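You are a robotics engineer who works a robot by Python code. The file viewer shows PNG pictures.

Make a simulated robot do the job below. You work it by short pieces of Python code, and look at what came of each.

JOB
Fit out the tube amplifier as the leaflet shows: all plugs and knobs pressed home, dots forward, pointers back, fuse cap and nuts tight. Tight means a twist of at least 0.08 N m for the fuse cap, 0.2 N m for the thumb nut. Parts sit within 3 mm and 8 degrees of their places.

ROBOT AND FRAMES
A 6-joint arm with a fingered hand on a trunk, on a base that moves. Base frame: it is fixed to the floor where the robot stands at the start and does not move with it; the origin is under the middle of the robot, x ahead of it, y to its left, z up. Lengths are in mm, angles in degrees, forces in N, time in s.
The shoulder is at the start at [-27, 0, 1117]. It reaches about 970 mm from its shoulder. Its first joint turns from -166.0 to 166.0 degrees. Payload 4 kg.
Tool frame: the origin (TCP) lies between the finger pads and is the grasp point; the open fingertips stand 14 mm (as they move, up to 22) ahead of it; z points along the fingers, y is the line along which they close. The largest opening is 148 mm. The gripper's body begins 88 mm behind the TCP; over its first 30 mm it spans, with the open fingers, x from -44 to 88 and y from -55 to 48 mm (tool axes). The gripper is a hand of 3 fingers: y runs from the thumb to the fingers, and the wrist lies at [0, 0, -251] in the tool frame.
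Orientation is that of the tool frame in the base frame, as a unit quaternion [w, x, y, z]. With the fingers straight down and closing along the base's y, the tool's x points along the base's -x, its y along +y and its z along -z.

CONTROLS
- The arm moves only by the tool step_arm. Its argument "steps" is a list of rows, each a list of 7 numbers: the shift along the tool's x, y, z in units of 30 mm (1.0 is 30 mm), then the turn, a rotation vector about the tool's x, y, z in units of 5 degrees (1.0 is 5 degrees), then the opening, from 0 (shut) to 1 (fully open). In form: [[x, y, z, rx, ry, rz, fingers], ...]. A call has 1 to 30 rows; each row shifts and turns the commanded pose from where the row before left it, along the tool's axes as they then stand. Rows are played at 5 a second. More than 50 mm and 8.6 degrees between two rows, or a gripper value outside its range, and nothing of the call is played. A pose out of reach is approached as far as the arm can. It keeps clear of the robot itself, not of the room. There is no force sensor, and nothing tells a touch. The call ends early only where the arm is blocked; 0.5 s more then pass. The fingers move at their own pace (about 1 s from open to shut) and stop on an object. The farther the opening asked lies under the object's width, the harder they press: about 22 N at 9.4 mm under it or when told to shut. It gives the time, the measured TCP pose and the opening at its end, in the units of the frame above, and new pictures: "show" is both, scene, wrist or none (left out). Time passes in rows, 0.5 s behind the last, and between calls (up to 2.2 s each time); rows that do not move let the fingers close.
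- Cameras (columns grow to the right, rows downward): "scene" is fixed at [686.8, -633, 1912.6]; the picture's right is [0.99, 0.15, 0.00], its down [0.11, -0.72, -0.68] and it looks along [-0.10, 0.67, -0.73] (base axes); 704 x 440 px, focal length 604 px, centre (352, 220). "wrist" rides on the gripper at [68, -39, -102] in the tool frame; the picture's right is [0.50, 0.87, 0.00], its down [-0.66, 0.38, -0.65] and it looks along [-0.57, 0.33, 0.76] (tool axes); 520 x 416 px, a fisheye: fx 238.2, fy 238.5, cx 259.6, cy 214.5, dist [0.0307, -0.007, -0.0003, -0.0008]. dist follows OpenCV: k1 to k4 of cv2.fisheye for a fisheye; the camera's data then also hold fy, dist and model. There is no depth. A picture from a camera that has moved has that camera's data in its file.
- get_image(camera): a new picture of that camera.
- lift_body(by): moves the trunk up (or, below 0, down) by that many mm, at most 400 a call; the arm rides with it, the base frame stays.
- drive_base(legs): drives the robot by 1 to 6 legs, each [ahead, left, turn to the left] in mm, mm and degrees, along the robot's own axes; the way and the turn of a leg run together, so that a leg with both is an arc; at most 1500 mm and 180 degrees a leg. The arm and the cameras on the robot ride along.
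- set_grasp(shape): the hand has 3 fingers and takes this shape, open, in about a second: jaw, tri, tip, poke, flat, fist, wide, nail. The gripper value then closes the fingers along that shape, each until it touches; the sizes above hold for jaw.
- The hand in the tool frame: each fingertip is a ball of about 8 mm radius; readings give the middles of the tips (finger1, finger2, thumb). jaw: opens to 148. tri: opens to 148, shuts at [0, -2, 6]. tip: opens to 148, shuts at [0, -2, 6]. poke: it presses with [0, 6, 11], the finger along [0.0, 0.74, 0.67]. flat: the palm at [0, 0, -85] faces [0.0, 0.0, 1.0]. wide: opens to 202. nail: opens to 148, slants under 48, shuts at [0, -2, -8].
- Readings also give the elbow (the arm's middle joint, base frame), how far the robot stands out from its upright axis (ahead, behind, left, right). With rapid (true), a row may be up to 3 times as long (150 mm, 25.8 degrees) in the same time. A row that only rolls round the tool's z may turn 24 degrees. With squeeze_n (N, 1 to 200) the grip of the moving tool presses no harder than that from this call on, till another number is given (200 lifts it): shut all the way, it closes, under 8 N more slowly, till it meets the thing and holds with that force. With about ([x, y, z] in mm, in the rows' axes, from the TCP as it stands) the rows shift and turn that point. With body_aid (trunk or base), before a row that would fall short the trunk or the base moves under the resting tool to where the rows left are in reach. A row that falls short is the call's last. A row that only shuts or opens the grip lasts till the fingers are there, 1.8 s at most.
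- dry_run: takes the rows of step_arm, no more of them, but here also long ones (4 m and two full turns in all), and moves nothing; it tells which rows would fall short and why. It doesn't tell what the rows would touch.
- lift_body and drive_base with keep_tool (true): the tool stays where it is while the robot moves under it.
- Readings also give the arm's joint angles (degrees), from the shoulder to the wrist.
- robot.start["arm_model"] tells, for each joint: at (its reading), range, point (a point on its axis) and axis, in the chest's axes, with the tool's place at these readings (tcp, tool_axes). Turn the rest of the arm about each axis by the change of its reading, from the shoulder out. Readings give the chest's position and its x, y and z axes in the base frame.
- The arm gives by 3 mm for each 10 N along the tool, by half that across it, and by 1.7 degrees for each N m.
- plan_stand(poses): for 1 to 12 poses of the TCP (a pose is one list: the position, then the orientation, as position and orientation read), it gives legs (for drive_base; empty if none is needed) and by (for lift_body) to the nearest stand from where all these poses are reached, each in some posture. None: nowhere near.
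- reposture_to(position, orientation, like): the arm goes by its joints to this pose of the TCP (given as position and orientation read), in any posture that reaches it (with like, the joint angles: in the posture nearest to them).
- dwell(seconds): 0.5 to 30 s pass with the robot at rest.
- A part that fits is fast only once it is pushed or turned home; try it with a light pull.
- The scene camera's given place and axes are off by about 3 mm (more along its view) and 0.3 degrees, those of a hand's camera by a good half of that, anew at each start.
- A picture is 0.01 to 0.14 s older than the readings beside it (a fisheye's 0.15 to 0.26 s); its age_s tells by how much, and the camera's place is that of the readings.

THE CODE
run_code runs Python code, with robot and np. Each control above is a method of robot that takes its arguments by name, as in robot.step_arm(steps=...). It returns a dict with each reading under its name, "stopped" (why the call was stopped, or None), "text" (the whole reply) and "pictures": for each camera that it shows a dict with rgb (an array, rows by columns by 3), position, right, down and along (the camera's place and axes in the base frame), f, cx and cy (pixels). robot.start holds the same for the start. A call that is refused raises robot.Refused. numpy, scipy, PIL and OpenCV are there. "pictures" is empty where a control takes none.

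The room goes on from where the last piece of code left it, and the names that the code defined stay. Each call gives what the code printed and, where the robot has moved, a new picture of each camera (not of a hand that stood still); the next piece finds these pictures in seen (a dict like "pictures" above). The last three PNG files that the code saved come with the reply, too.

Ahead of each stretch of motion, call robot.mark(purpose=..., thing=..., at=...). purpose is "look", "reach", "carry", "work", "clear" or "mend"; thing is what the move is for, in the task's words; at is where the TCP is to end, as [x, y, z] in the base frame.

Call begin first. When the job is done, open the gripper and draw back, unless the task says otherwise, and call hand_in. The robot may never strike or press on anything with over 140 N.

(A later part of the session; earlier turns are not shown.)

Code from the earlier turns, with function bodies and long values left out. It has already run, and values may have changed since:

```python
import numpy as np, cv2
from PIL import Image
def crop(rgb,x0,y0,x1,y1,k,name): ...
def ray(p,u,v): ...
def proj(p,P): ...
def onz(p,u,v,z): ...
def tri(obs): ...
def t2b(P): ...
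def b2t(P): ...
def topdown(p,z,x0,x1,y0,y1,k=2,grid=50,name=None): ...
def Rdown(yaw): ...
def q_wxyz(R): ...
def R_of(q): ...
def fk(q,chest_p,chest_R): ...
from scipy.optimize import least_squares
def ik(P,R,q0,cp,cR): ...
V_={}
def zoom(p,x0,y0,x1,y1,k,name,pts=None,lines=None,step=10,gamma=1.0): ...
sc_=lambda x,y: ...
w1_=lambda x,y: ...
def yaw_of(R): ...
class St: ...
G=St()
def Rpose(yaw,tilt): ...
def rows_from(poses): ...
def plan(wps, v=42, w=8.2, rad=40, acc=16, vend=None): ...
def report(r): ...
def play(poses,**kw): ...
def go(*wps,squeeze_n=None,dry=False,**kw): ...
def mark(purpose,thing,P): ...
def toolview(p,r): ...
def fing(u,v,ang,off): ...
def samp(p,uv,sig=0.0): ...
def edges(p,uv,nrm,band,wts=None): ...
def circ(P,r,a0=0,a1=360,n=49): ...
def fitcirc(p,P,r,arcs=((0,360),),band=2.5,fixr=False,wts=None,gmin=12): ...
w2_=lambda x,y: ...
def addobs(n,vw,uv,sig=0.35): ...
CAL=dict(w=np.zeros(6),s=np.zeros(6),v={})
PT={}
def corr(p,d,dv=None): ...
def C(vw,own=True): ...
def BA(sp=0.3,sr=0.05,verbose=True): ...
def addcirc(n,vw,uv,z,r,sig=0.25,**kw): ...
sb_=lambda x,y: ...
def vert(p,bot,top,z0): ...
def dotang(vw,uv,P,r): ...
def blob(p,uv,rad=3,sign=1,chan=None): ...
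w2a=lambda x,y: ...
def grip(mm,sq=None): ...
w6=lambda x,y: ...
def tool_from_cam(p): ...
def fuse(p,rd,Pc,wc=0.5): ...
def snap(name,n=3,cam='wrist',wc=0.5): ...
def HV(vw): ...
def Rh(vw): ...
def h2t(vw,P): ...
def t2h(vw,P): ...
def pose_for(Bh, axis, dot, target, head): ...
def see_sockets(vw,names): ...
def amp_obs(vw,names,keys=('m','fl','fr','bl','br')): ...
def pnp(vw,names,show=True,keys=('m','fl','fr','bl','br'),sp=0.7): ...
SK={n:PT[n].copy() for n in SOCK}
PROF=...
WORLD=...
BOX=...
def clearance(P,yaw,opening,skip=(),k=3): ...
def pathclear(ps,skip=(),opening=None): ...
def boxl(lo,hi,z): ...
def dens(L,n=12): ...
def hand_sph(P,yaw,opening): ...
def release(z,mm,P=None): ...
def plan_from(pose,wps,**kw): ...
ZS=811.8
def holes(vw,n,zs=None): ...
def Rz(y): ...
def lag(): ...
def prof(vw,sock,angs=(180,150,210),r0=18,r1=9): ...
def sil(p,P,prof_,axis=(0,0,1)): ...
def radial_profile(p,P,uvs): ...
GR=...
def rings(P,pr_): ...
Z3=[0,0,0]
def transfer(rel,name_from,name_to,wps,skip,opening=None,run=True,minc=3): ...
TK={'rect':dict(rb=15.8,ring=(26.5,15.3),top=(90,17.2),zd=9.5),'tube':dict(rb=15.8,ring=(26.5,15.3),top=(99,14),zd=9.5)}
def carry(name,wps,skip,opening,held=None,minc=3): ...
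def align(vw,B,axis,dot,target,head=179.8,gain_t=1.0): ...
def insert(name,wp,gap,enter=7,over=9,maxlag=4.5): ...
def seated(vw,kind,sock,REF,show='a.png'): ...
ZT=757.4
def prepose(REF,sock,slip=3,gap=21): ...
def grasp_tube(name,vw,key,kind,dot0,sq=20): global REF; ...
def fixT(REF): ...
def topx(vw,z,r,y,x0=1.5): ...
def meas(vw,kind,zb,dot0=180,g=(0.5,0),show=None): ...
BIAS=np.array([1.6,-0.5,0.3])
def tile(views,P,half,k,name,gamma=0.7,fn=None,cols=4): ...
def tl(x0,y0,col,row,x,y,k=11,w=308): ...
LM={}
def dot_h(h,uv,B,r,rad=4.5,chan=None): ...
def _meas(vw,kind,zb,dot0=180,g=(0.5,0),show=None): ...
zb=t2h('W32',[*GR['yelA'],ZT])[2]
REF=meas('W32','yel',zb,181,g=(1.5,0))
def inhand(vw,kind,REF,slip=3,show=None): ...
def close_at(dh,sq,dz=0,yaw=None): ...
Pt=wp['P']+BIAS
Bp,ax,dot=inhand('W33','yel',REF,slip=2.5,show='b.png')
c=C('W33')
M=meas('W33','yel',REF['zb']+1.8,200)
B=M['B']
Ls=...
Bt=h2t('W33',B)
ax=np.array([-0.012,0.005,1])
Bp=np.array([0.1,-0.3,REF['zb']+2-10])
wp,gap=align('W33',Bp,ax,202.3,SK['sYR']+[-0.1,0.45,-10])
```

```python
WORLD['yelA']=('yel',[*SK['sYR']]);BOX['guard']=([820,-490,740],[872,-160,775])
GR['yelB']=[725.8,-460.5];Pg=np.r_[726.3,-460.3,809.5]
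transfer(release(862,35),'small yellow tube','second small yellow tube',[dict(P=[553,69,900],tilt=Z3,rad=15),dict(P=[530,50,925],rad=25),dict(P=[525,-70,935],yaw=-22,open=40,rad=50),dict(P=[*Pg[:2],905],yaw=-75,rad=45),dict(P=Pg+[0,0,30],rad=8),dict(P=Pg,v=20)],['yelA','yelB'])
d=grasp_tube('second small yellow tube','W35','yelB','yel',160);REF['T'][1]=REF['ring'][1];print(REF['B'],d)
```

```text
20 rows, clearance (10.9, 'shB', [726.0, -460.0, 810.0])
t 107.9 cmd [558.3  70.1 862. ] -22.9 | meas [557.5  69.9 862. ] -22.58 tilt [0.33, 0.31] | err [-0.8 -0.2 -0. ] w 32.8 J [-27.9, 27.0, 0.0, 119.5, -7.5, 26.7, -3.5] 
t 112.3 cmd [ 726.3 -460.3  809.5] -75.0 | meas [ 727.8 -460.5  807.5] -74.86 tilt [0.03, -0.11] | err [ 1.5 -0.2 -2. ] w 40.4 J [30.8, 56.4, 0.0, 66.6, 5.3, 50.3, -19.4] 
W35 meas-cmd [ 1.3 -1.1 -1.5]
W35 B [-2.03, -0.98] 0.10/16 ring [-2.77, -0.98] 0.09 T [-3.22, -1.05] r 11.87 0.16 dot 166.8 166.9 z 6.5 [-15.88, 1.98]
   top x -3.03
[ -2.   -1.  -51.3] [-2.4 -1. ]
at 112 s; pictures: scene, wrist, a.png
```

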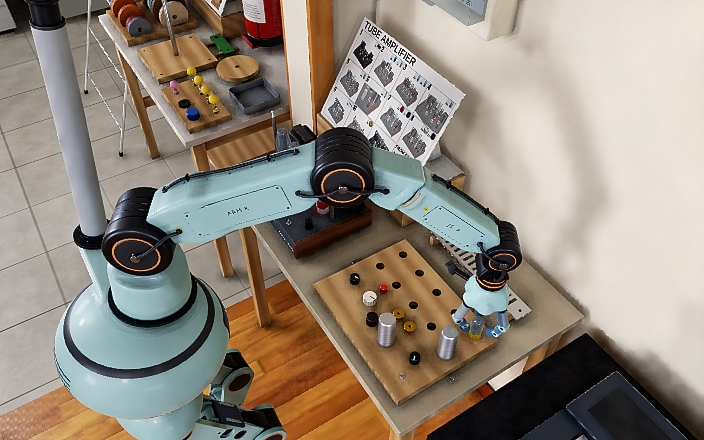

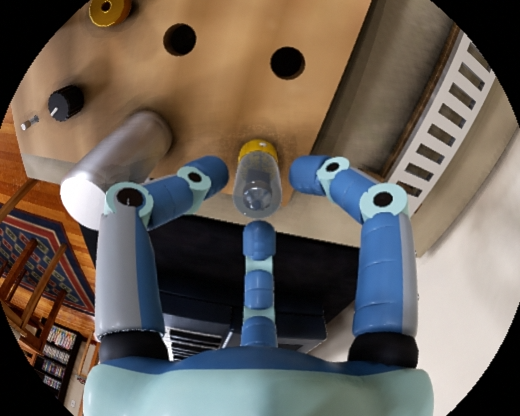

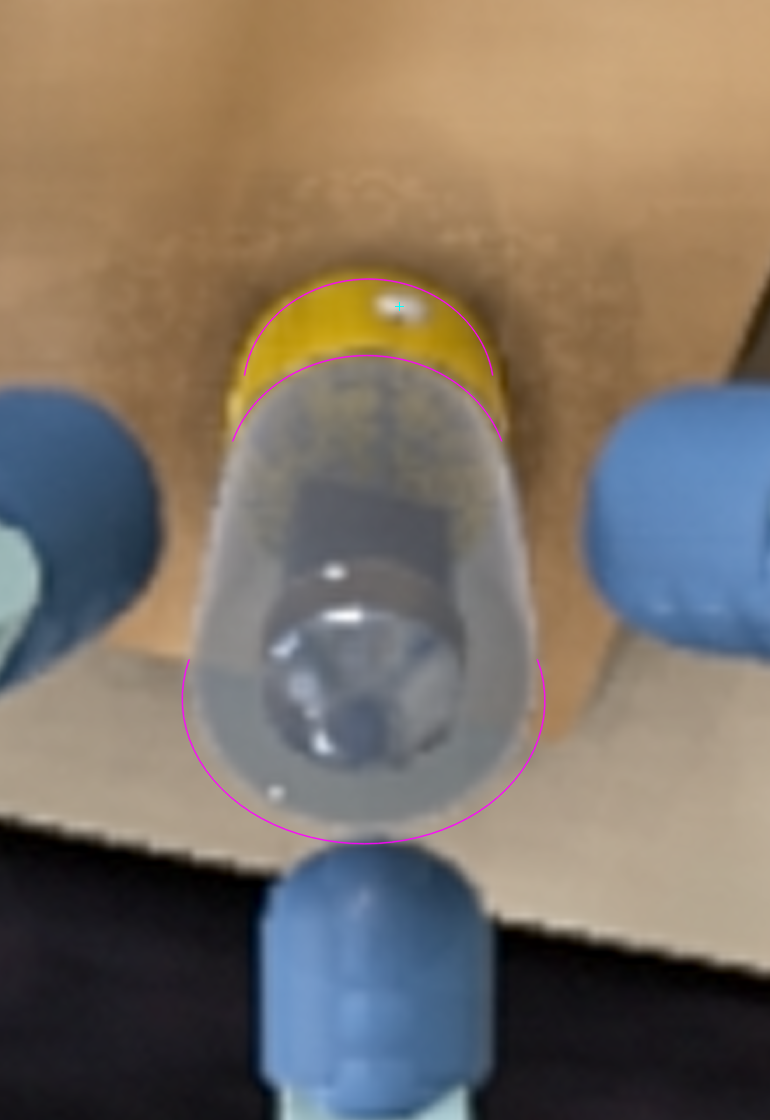

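```python
REF=meas('W35','yel',-52.3,167,g=(-1.8,-1));REF['T'][1]=REF['ring'][1];REF['T'][0]=REF['B'][0]+0.2
close_at([-1.7,-1.0],20,yaw=-68)
REF['dot']=REF['dot2']=159.8
wp=prepose(REF,'sYL',slip=2.3);Pt=wp['P']+[1.6,0.3,0.8]
carry('second small yellow tube',[dict(z=832,v=14,rad=6),dict(P=[715,-450,935],rad=50),dict(P=[530,-80,960],yaw=-10,rad=70),dict(P=[535,130,958],yaw=18,rad=35),dict(P=[Pt[0]-3,Pt[1],935],yaw=wp['yaw'],rad=20),dict(P=Pt+[0,0,15],rad=10),dict(P=Pt,v=20)],['yelB'],28,(14,67))
del WORLD['yelB']
def pnp2(vw,socks=(),marks=(),circs=(),sp=0.8):
    # pose from the free sockets' holes, socket marks and circle features
    CAL['v'].pop(vw,None);LAY={'m':(-11.85,0),'fl':(-5.45,5.85),'fr':(-5.45,-5.85),'bl':(5.95,5.8),'br':(5.95,-5.8)}
    for it in range(2):
        Pw=[];U=[];c=C(vw)
        for n in socks:
            for k,b in holes(vw,n).items(): Pw.append(SK[n]+[*LAY[k],0]);U.append(b)
        for P,rad,sg in marks: Pw.append(P);U.append(blob(c,proj(c,t2b(P)),rad,sg))
        for P,r_,kw in circs: Pw.append(P);U.append(proj(c,t2b(fitcirc(c,P,r_,**kw)[0])))
        Pw=t2b(np.array(Pw));U=np.array(U)
        f=lambda x:np.r_[((proj(corr(V_[vw],CAL['w'],x),Pw)-U)/0.25).ravel(),x/[sp,sp,sp*1.3,.1,.1,.1]]
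        o=least_squares(f,np.zeros(6),loss='soft_l1');CAL['v'][vw]=o.x
    print('pnp',vw,'res px',np.round(np.linalg.norm(o.fun[:-6].reshape(-1,2),axis=1)*.25,2).tolist(),'hand',Rh(vw)[1],'-cmd',Rh(vw)[1]-G.P)
LAMP=(LM['lampb'],8.8,dict(band=2.5,wts=[-1,-1,-1],gmin=15))
W36=snap('W36');c=C('W36');print(fitcirc(C('W21'),LM['lampb'],8.8,band=2.5,wts=[-1,-1,-1],gmin=15))
pnp2('W36',marks=[(SK['sYL']+[-11.85,0,0],3,-1),(SK['sYL']+[-5.45,-5.85,0],3.6,-1)],circs=[LAMP])
Bp,ax,dot=inhand('W36','yel',REF,slip=2.3,show='a.png');wp,gap=align('W36',Bp,ax,dot,SK['sYL']-[0,0,10])
zoom(C('W36'),60,30,460,260,3,'b.png',gamma=0.8,pts=[LM[k] for k in LM]+[SK['sYL']+[-11.85,0,0]])
```

```text
W35 B [-1.7, -0.95] 0.10/16 ring [-2.32, -0.99] 0.09 T [-3.07, -1.01] r 12.29 0.31 dot 166.9 166.8 z 6.7 [-15.46, 1.99]
   top x -2.16
t 114.3 cmd [ 724.9 -458.9  809.5] -68.0 | meas [ 726.  -459.5  809.7] -67.82 tilt [0.15, -0.07] | err [ 1.1 -0.6  0.2] w 23.3 J [30.8, 55.9, 0.0, 67.4, 5.4, 49.8, -26.4] 
tips [[15.6, 8.5, 5.4], [-16.0, 7.8, 5.4], [0.0, -17.2, 4.8]]
23 rows, clearance (12.9, 'shB', [725.0, -459.0, 813.0])
held clearance (np.float64(15.1), 'yelA')
t 119.3 cmd [558.  173.8 883.6] 20.0 | meas [557.  173.7 882.3] 20.11 tilt [0.1, 0.21] | err [-1.  -0.1 -1.3] w 24.8 J [-39.2, 30.6, 0.0, 107.9, -8.4, 35.6, -34.7] 
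W36 meas-cmd [-1.3 -0.6 -0.9]
(array([560.7, 257.8, 797.4]), np.float64(9.311885089663075), 0.10860085475203032, 60)
pnp W36 res px [0.16, 0.11, 0.56] hand [556.3 173.1 883.4] -cmd [-1.8 -0.7 -0.2]
W36 B [0.57, 0.41] 0.19/16 ring [1.17, 0.17] 0.23 T [1.07, 0.16] r 13.61 0.31 dot 156.8 155.4 z 8.1 [-11.88, 5.54]
   top x 1.39
B [1.52, 0.3, -50.0] lean deg [-1. -0.] dot 157.0
align: shift [-0.3 -0.1] gap 21.6 turn 2.6 tilt [-0.5  0.7]
at 119 s; pictures: scene, wrist, a.png, b.png
```

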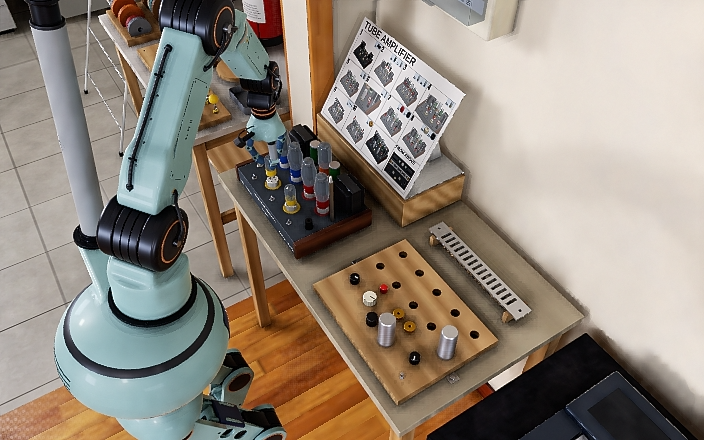

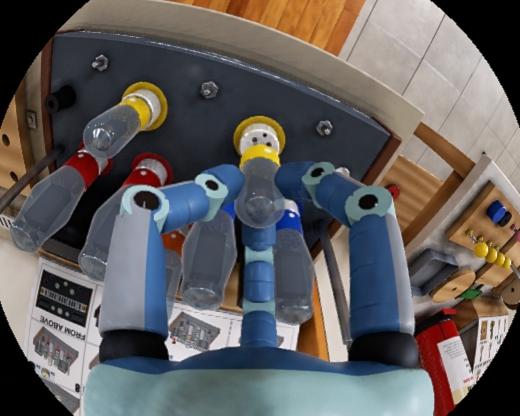

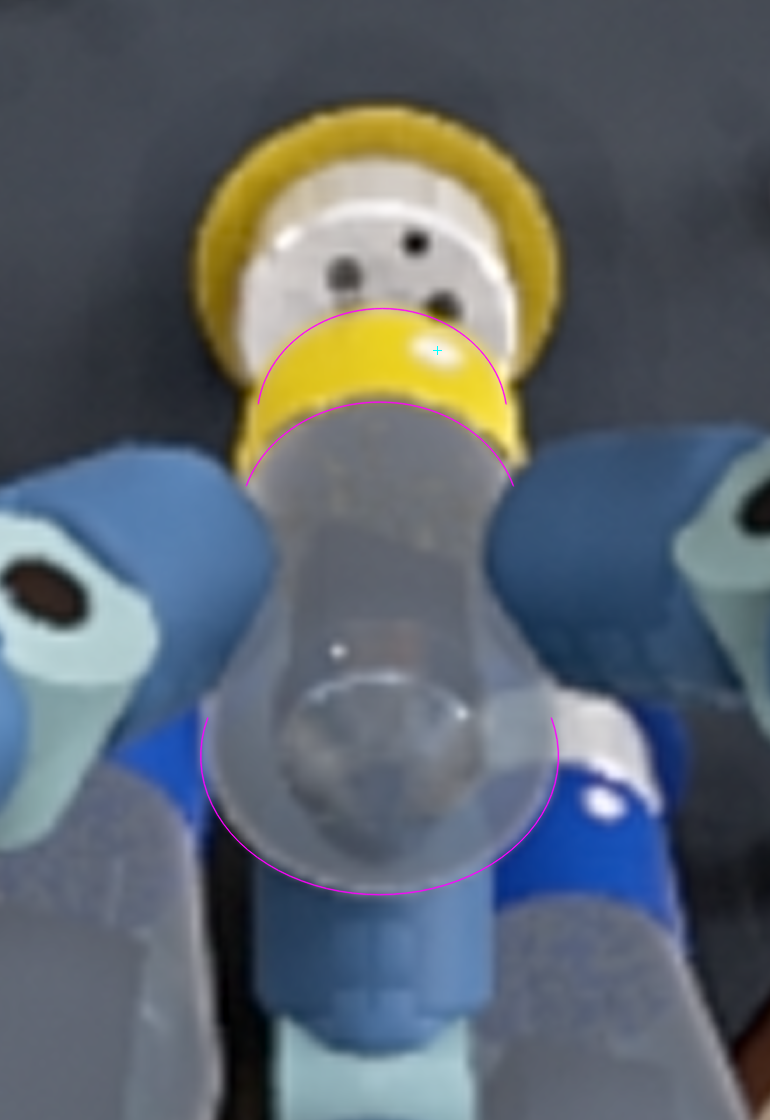

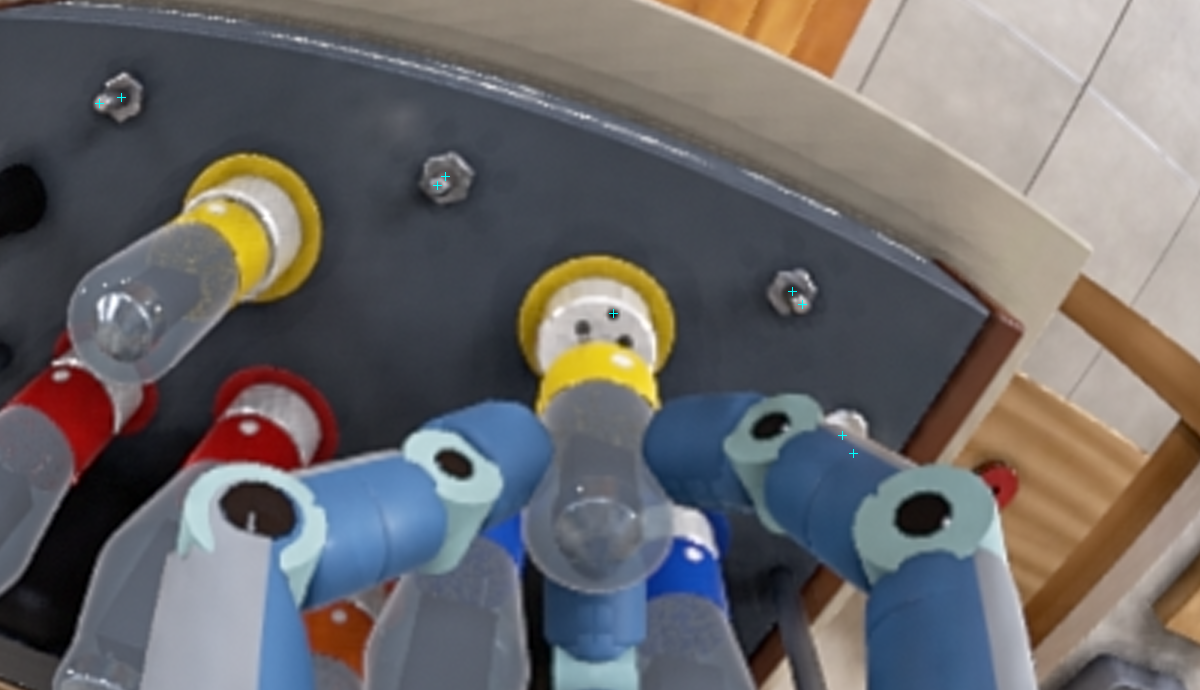

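```python
Bp=np.array([0.35,0.3,REF['zb']+3.3-10])
wp,gap=align('W36',Bp,[-0.004,0,1],157,SK['sYL']+[0,0,-10]);insert('second small yellow tube',wp,gap,over=11)
W37=snap('W37',wc=0)
KW=dict(band=2.5,wts=[-1,-1,0],gmin=15)
for vw,n in(('W36','sYL'),('W34','sYR'),('W21','sYL'),('W27','sYR')):
    print(vw,[ (z,np.round(fitcirc(C(vw),np.r_[SK[n][:2],z],22.5,arcs=((100,260),),**KW)[0][:2]-SK[n][:2],2).tolist(),round(fitcirc(C(vw),np.r_[SK[n][:2],z],22.5,arcs=((100,260),),**KW)[1],2)) for z in(793,795)])
pnp2('W37',marks=[(LM['fh'],4,-1)],circs=[(np.r_[SK['sYL'][:2],794],22.6,dict(KW,arcs=((110,290),))),(np.r_[SK['sYR'][:2],794],22.6,dict(KW,arcs=((20,220),)))])
prof('W37','sYL',angs=(180,160,220));seated('W37','yel','sYL',REF)
tile(['W1','W13','W23','W35','W16','W29','W32','W0'],[550.5,-367,800],55,3,'b.png',gamma=0.8,fn=rings([550.5,-367,ZT],[(0,17.3),(83,17.3)]))
```

```text
align: shift [0.2 0.1] gap 22.6 turn 2.6 tilt [-0.2 -0. ]
t 120.8 cmd [558.2 173.9 868. ] 22.6 | meas [556.8 172.9 866.4] 22.98 tilt [-0.09, -0.21] | err [-1.4 -0.9 -1.6] w 24.2 J [-39.1, 32.3, 0.0, 108.1, -9.5, 33.6, -36.4] 
lag [-1.5 -0.9 -0.5]
t 122.0 cmd [558.2 173.9 850. ] 22.6 | meas [557.8 172.4 860.3] 22.73 tilt [-0.14, -0.31] | err [-0.3 -1.4 10.3] w 25.9 J [-39.2, 33.4, 0.0, 107.8, -10.1, 32.8, -35.7] 
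W37 meas-cmd [-1.1 -1.2 10.5]
W36 [(793, [1.47, 0.37], np.float64(22.42)), (795, [0.67, 0.08], np.float64(22.19))]
W34 [(793, [1.11, -0.83], np.float64(22.57)), (795, [0.24, -0.48], np.float64(22.3))]
W21 [(793, [0.55, -0.57], np.float64(22.58)), (795, [0.41, -0.2], np.float64(22.39))]
W27 [(793, [0.4, -0.23], np.float64(22.42)), (795, [0.26, -0.12], np.float64(22.23))]
pnp W37 res px [0.57, 0.22, 0.68] hand [556.1 173.  857.9] -cmd [-2.1 -0.9  8. ]
W37 180 [209 214 224 236 230 195 144  90  57  66 113 158 167 180 206 218 210 191]
W37 160 [193 198 211 232 237 207 151 107 110 143 164 168 174 193 214 224 220 204]
W37 220 [174 178 209 246 253 220 167 132 123 129 136 138 136 134 133 134 136 138]
W37 B [0.07, 0.83] 0.03/16 ring [0.24, 0.39] 0.14 T [0.01, 0.67] r 13.34 0.27 dot 156.7 154.5 z 7.7 [-12.61, 5.95]
   top x -0.18
socket in hand [  0.4   0.6 -46.1] slip 6.2 ring off [0.4, -0.06] top off [-0.93, 0.42] => gap ~0.8
at 122 s; pictures: scene, wrist, a.png, b.png
```

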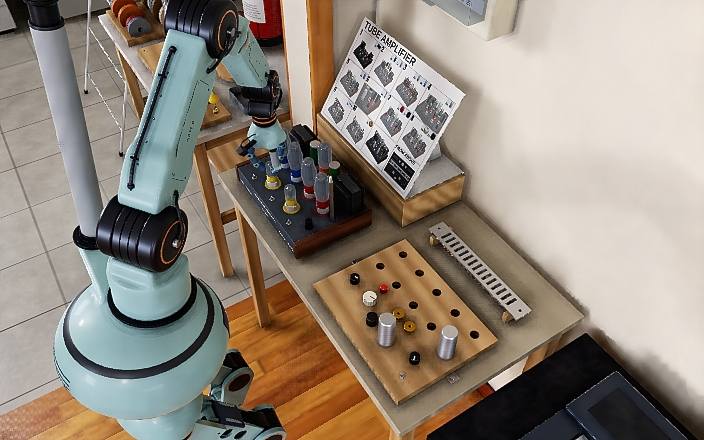

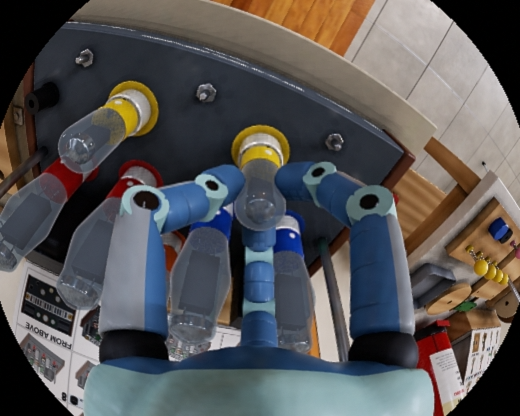

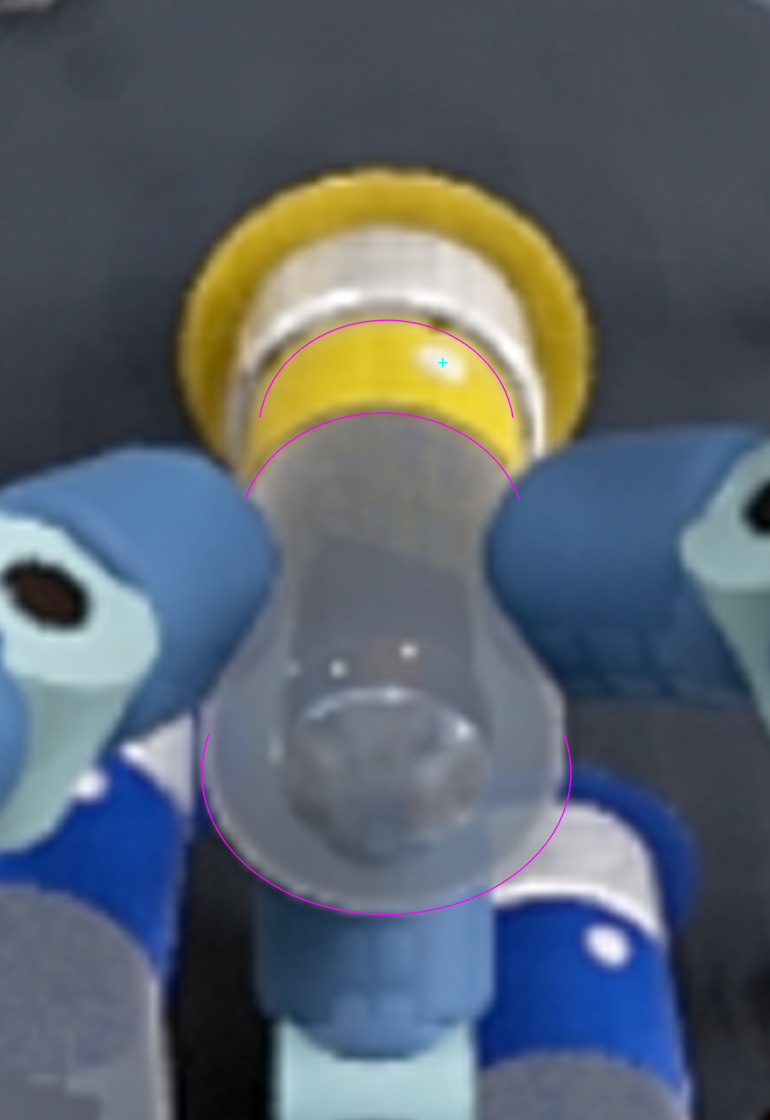

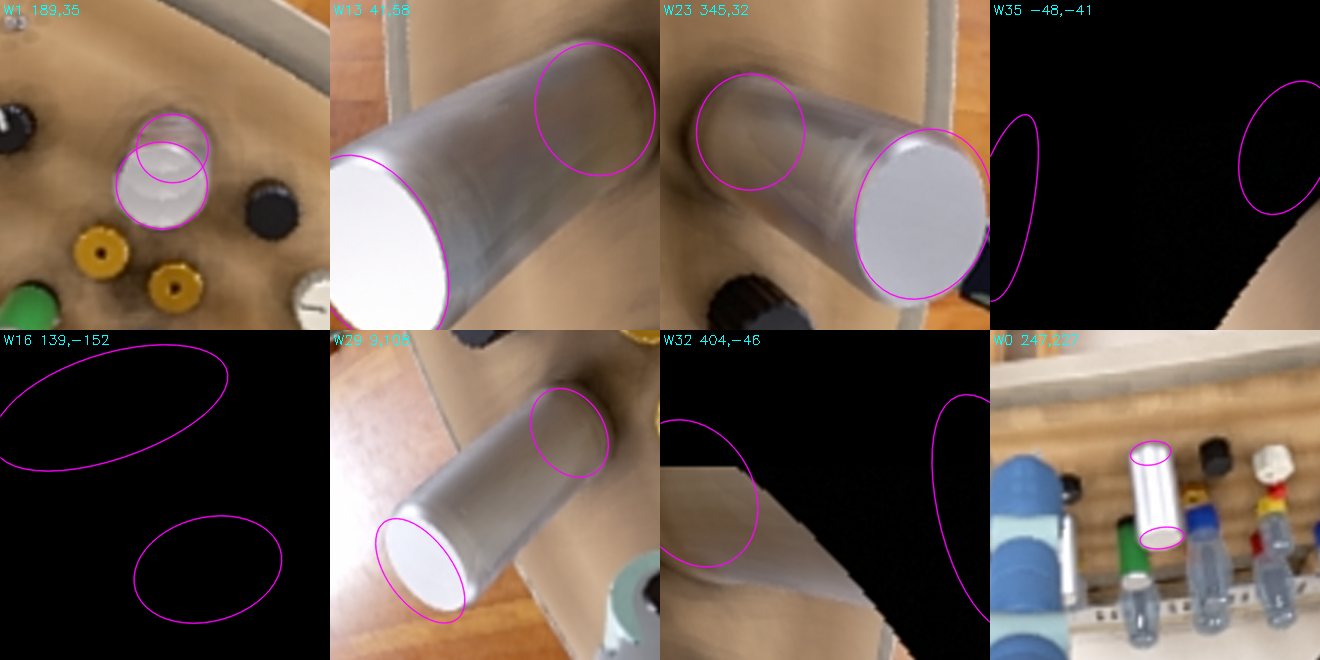

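```python
WORLD['yelB']=('yel',[*SK['sYL']])
cs=C('S0')
TL=PT['leafTL'];TR=b2t(onz(cs,310+938/6,5+538/6,TL[2]))
BL=b2t(tri([(cs,310+63/6,5+645/6),(C('W21'),325,264)])[0]);BR=b2t(tri([(cs,310+570/6,5+1168/6),(C('W21'),58,241),(C('W30'),208,268)])[0]);print(TL,TR,BL,BR)
def leaf(vw,name=None,w=900,h=700,box=(0,0,1,1)):
    u,v=np.meshgrid(np.linspace(box[0],box[2],w),np.linspace(box[1],box[3],h));u=u[...,None];v=v[...,None]
    P=(TL*(1-u)+TR*u)*(1-v)+(BL*(1-u)+BR*u)*v;uv=proj(C(vw),t2b(P)).astype(np.float32)
    im=cv2.remap(V_[vw]['rgb'].astype(np.float32),uv[...,0],uv[...,1],cv2.INTER_CUBIC).clip(0,255).astype(np.uint8)
    if name: Image.fromarray(im).save(name)
    return im
leaf('W30','a.png',1300,1000);leaf('W6','b.png',1300,700,(0,0.3,1,1));leaf('W21','c.png',1300,1000)
```

```text
[ 940.9  319.7 1101.6] [ 940.6 -101.  1101.6] [800.7 336.7 828.3] [797.9 -90.4 831. ]
at 122 s; pictures: a.png, b.png, c.png
```

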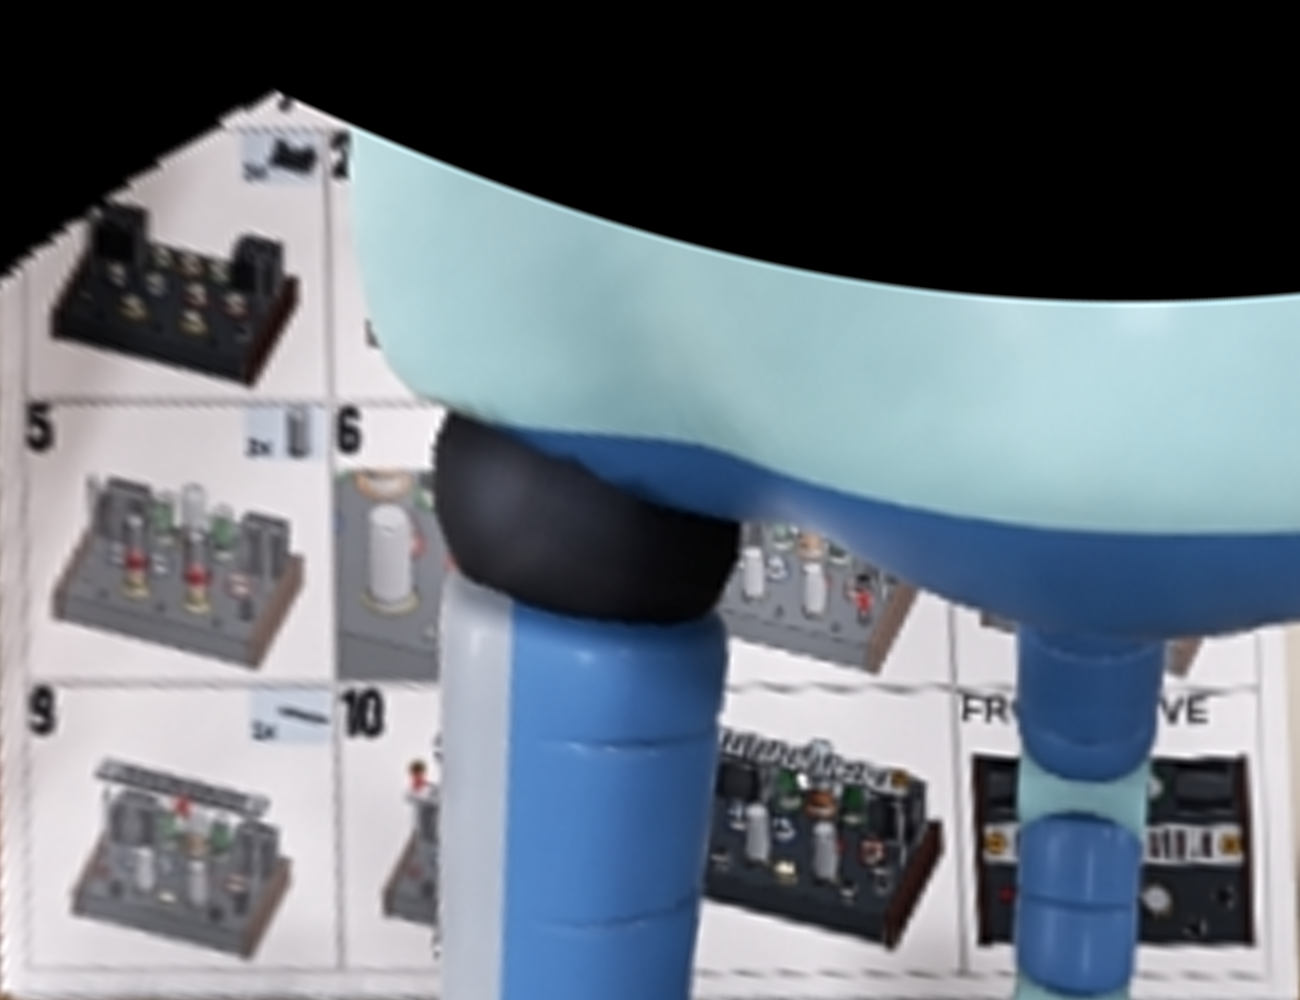

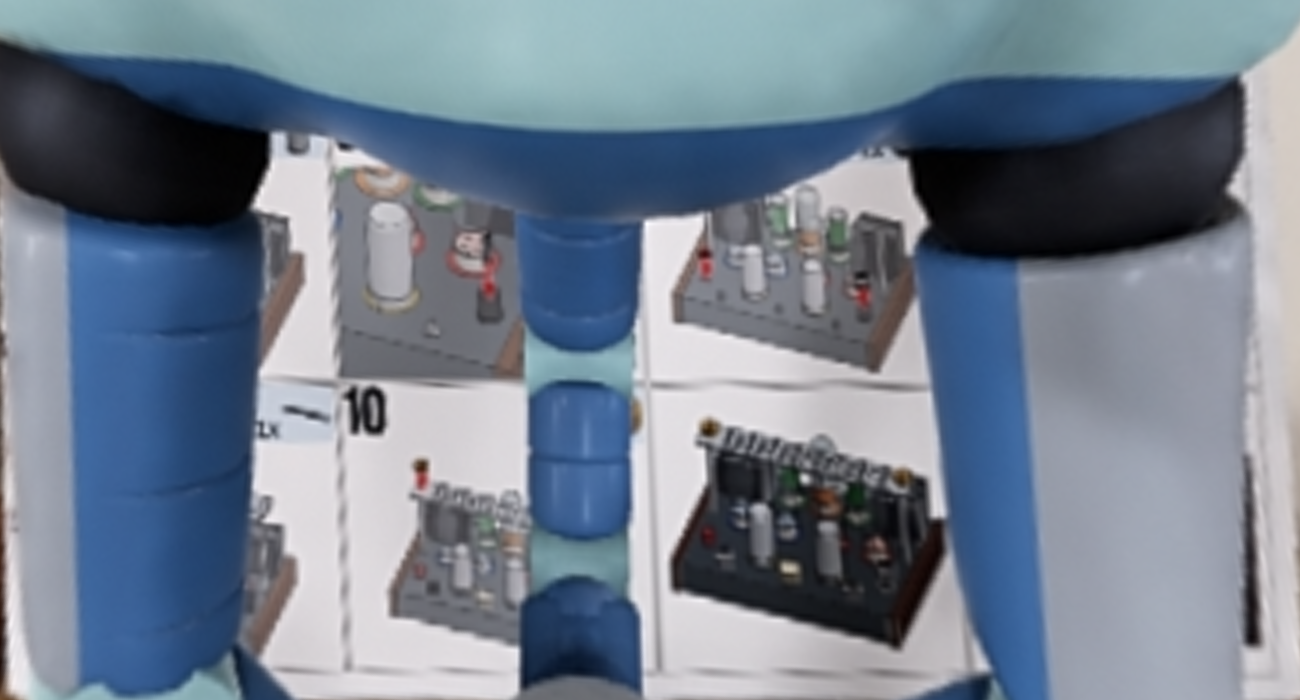

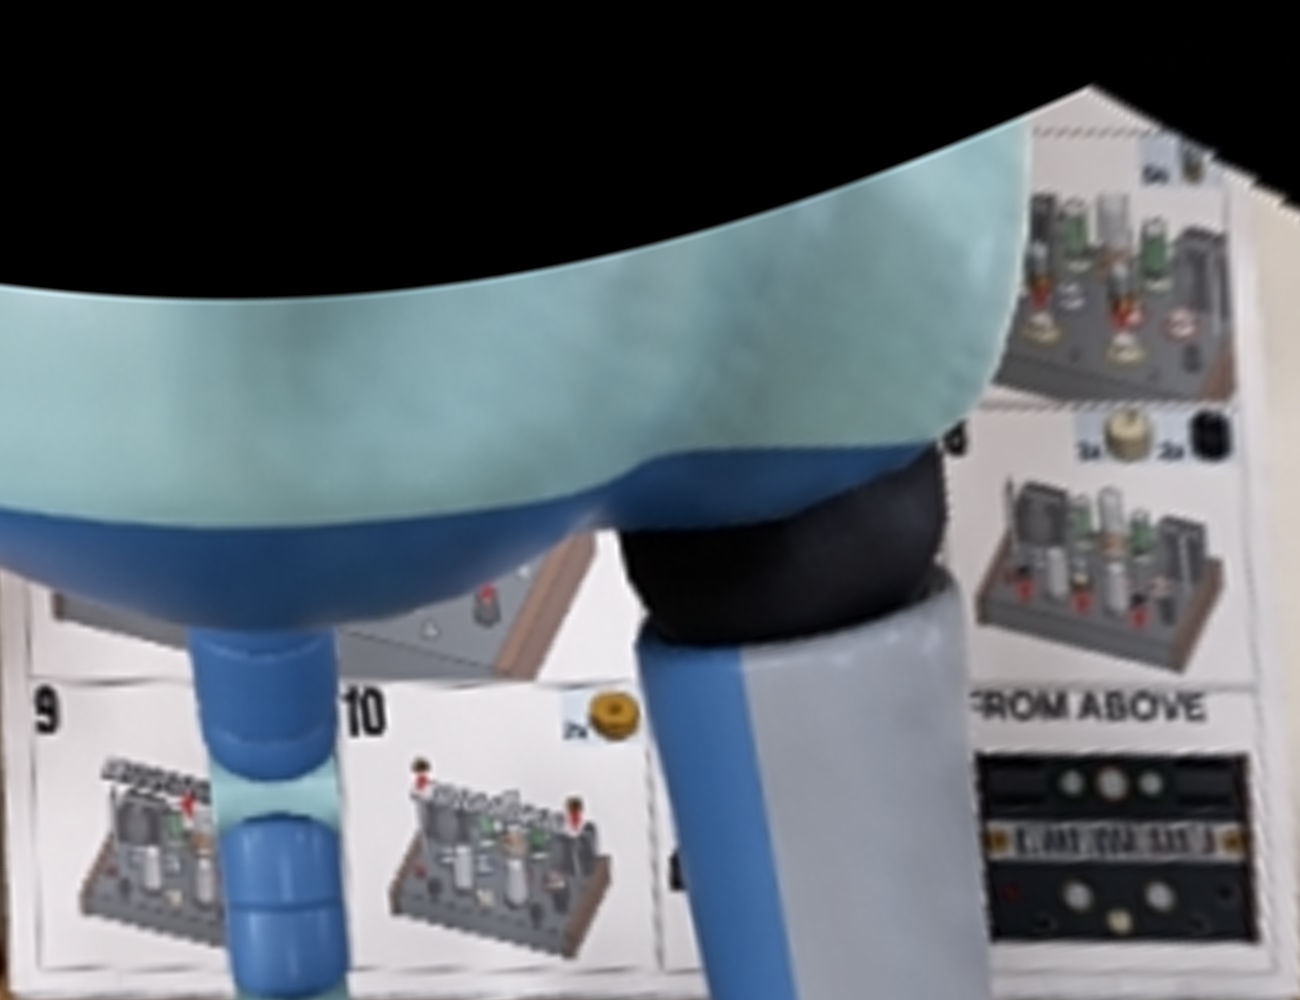

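```python
Image.fromarray(np.hstack([leaf('W17',None,660,600,(0.49,0.67,0.76,0.99)),leaf('W14',None,660,600,(0.49,0.67,0.76,0.99))])).save('a.png')
Image.fromarray(np.vstack([np.hstack([leaf(v,None,660,600,(0.24,0.08,0.76,0.42)) for v in('S0','W0')]),np.hstack([leaf('W6',None,660,600,(0.24,0.38,0.5,0.7)),leaf('W7',None,660,600,(0.49,0.38,0.76,0.7))])])).save('b.png')
Image.fromarray(np.vstack([np.hstack([leaf(v,None,440,340) for v in row]) for row in(('W1','W2','W3'),('W16','W20','W22'),('W24','W27','W31'),('W33','W36','W26'))])).save('c.png')
```

```text
at 122 s; pictures: a.png, b.png, c.png
```

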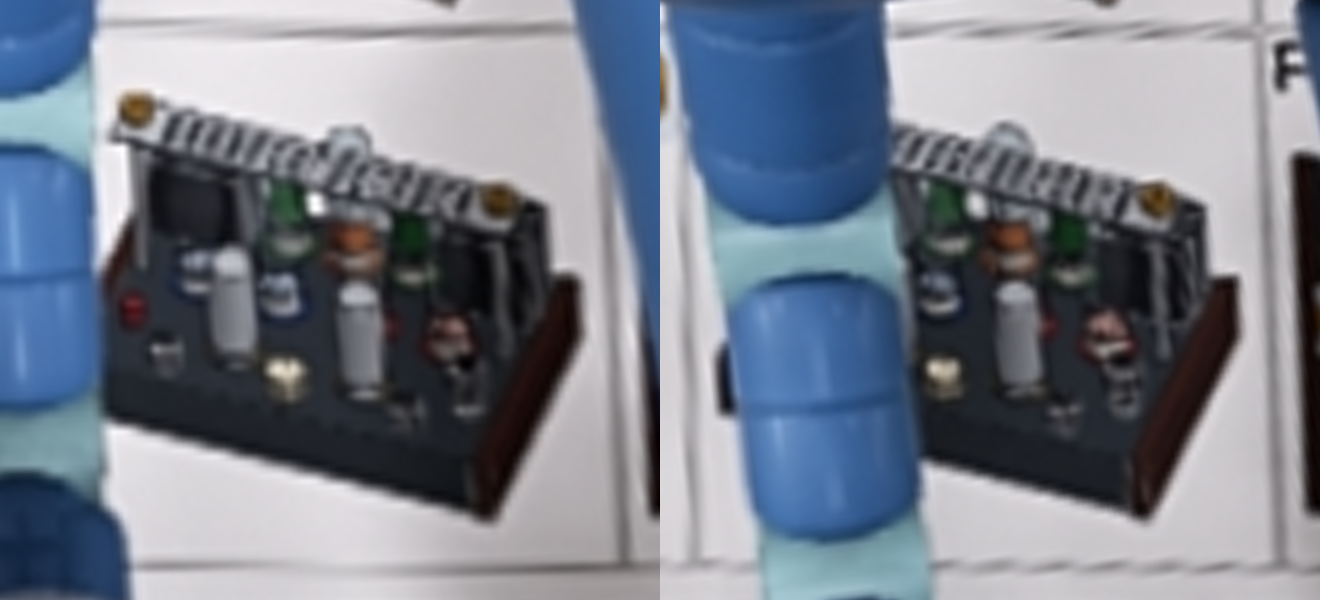

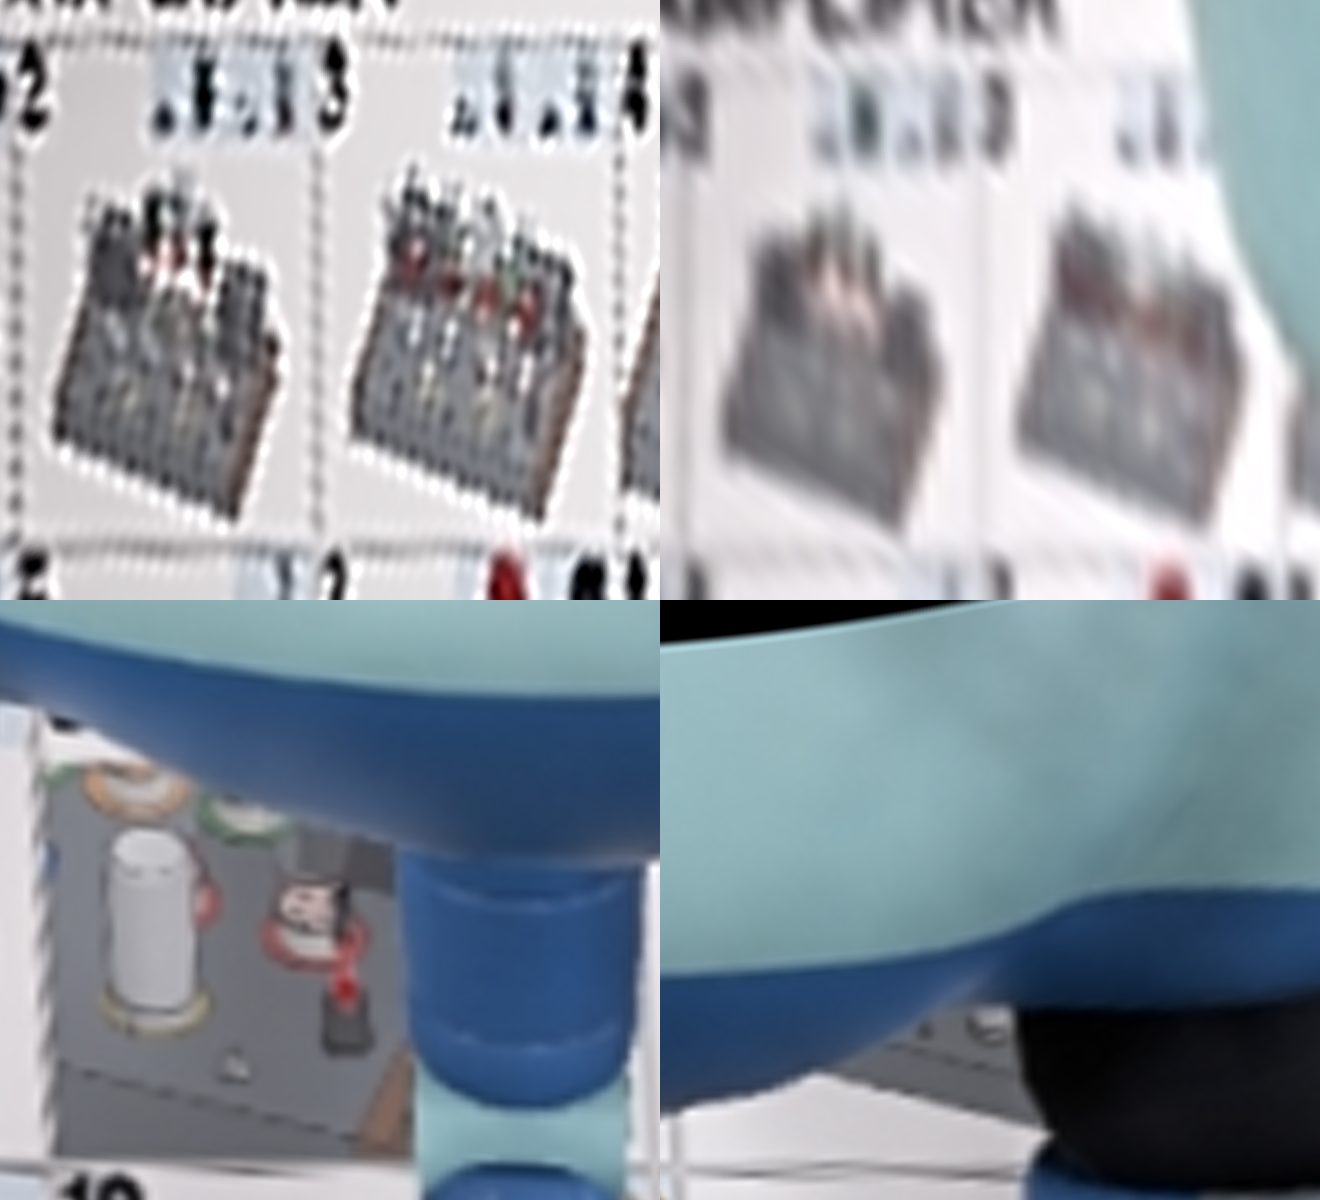

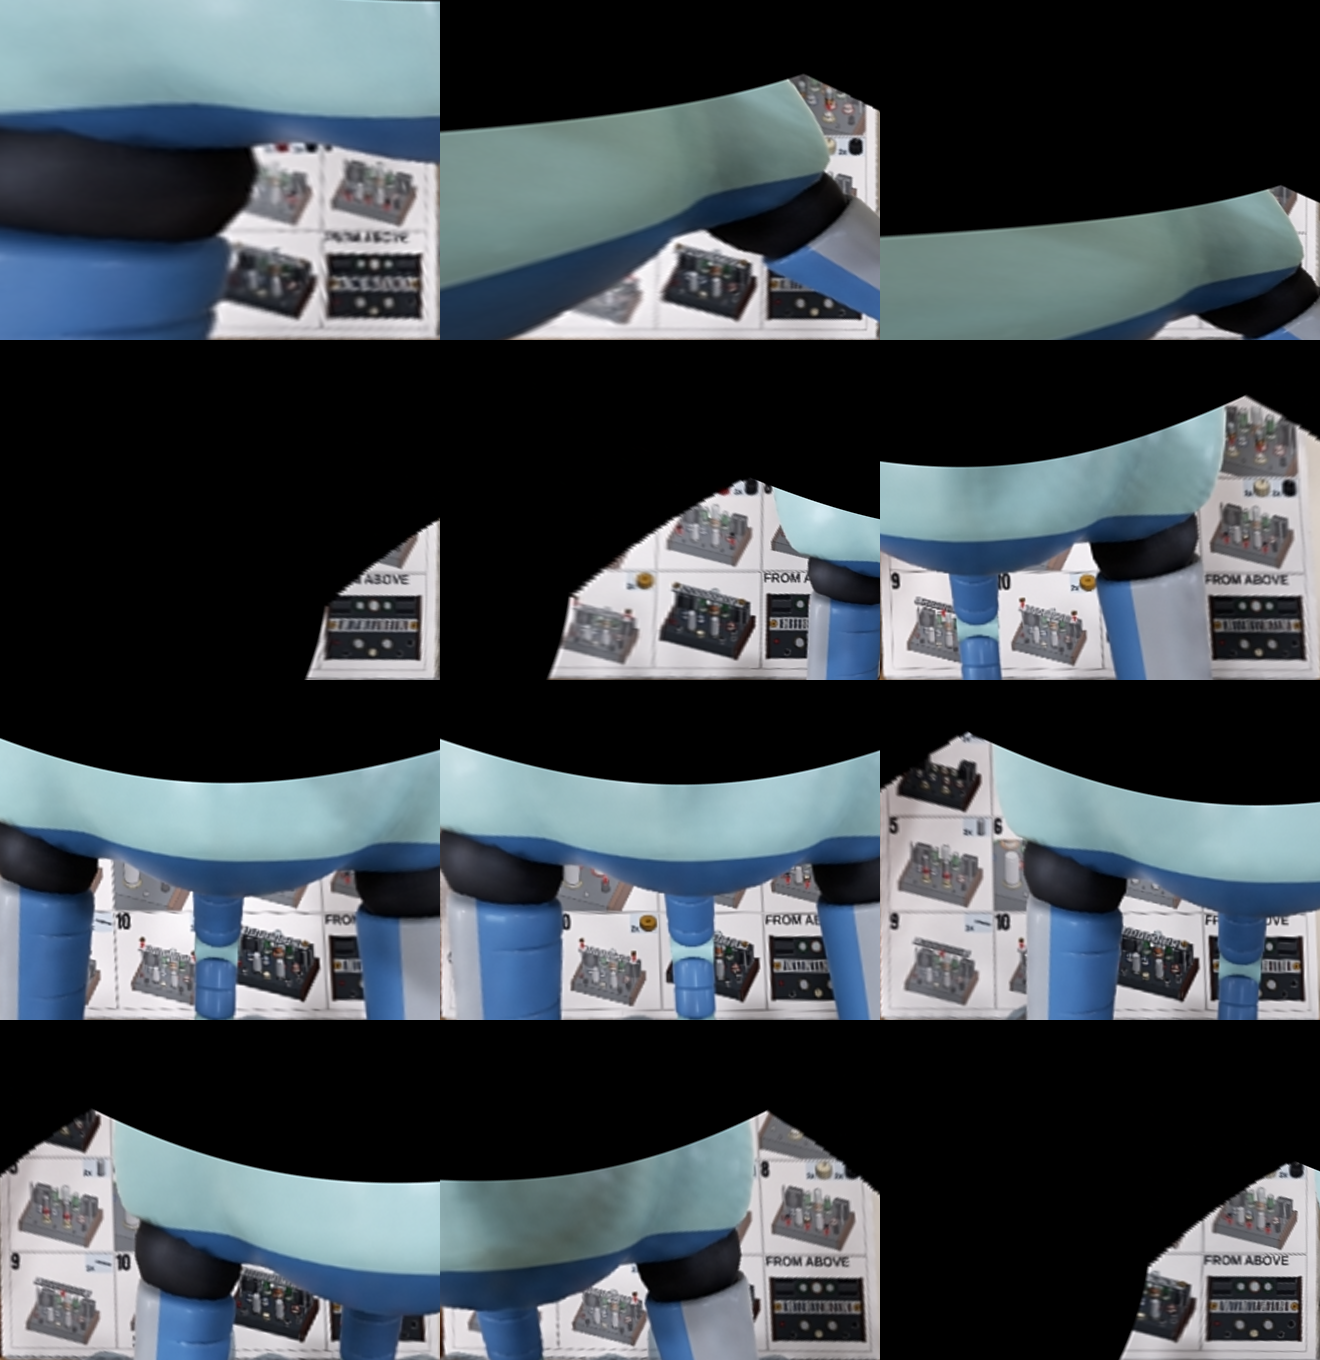

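```python
PROF['shield']=[(0,18.2),(82,18.2)]
for n,ys in(('sYL',(10,15,20,25,55,60,65)),('sYR',(-10,-15,-20,-25,-55,-60,55,60))):
    print(n,[(y,*clearance([*SK[n][:2],869],y,44,['yelA','yelB'])[0]) for y in ys])
GR['shA']=[550.5,-366.5];Pg=np.r_[551,-366.3,835]
transfer(release(860,35),'second small yellow tube','tube shield',[dict(P=[553,173,900],tilt=Z3,rad=15),dict(P=[530,150,935],rad=25),dict(P=[525,-70,945],yaw=20,open=50,rad=50),dict(P=[*Pg[:2],905],rad=40),dict(P=Pg+[0,0,30],rad=8),dict(P=Pg,v=20)],['yelB','shA'])
W38=snap('W38');h=HV('W38');zb=t2h('W38',[*GR['shA'],ZT])[2]
T=fitcirc(h,[0,0,zb+82],16.3,band=4);B=fitcirc(h,[*T[0][:2],zb],18,arcs=((110,250),),band=2.5,gmin=4);print(zb,T,B)
zoom(h,205,100,315,260,7,'a.png',gamma=0.9,lines=[circ(T[0],T[1]),circ(B[0],B[1],100,260)])
```

```text
sYL [(10, 2.5, 'blueB'), (15, 5.8, 'blueB'), (20, 8.0, 'blueA'), (25, 4.4, 'blueA'), (55, 7.5, 'blueA'), (60, 11.7, 'blueA'), (65, 14.1, 'blueB')]
sYR [(-10, 2.2, 'redA'), (-15, 5.5, 'redA'), (-20, 8.1, 'redB'), (-25, 4.4, 'redB'), (-55, 7.1, 'redB'), (-60, 11.2, 'redB'), (55, 14.3, 'redA'), (60, 11.2, 'redB')]
19 rows, clearance (23.2, 'blueB', [546.0, 164.0, 909.0])
t 122.9 cmd [558.2 173.9 860. ] 22.6 | meas [557.6 172.  859.8] 22.87 tilt [-0.41, -0.07] | err [-0.6 -1.9 -0.2] w 33.2 J [-39.1, 33.3, 0.0, 107.9, -10.0, 33.1, -35.8] 
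t 127.2 cmd [ 551.  -366.3  835. ] 20.0 | meas [ 550.2 -372.8  850.2] 20.10 tilt [-2.45, -0.36] | err [-0.8 -6.5 15.2] w 52.8 J [31.8, 30.1, 0.0, 117.2, 5.7, 24.6, -117.0] 
W38 meas-cmd [-0.1 -6.7 14.9]
-84.85499423181948 (array([-1.2,  0.8, -2.9]), np.float64(17.58039454850672), 0.4012569976245267, 31) (array([ -3.9,   0.9, -84.9]), np.float64(16.639475034546436), 0.33171796195124736, 24)
at 127 s; pictures: scene, wrist, a.png
```

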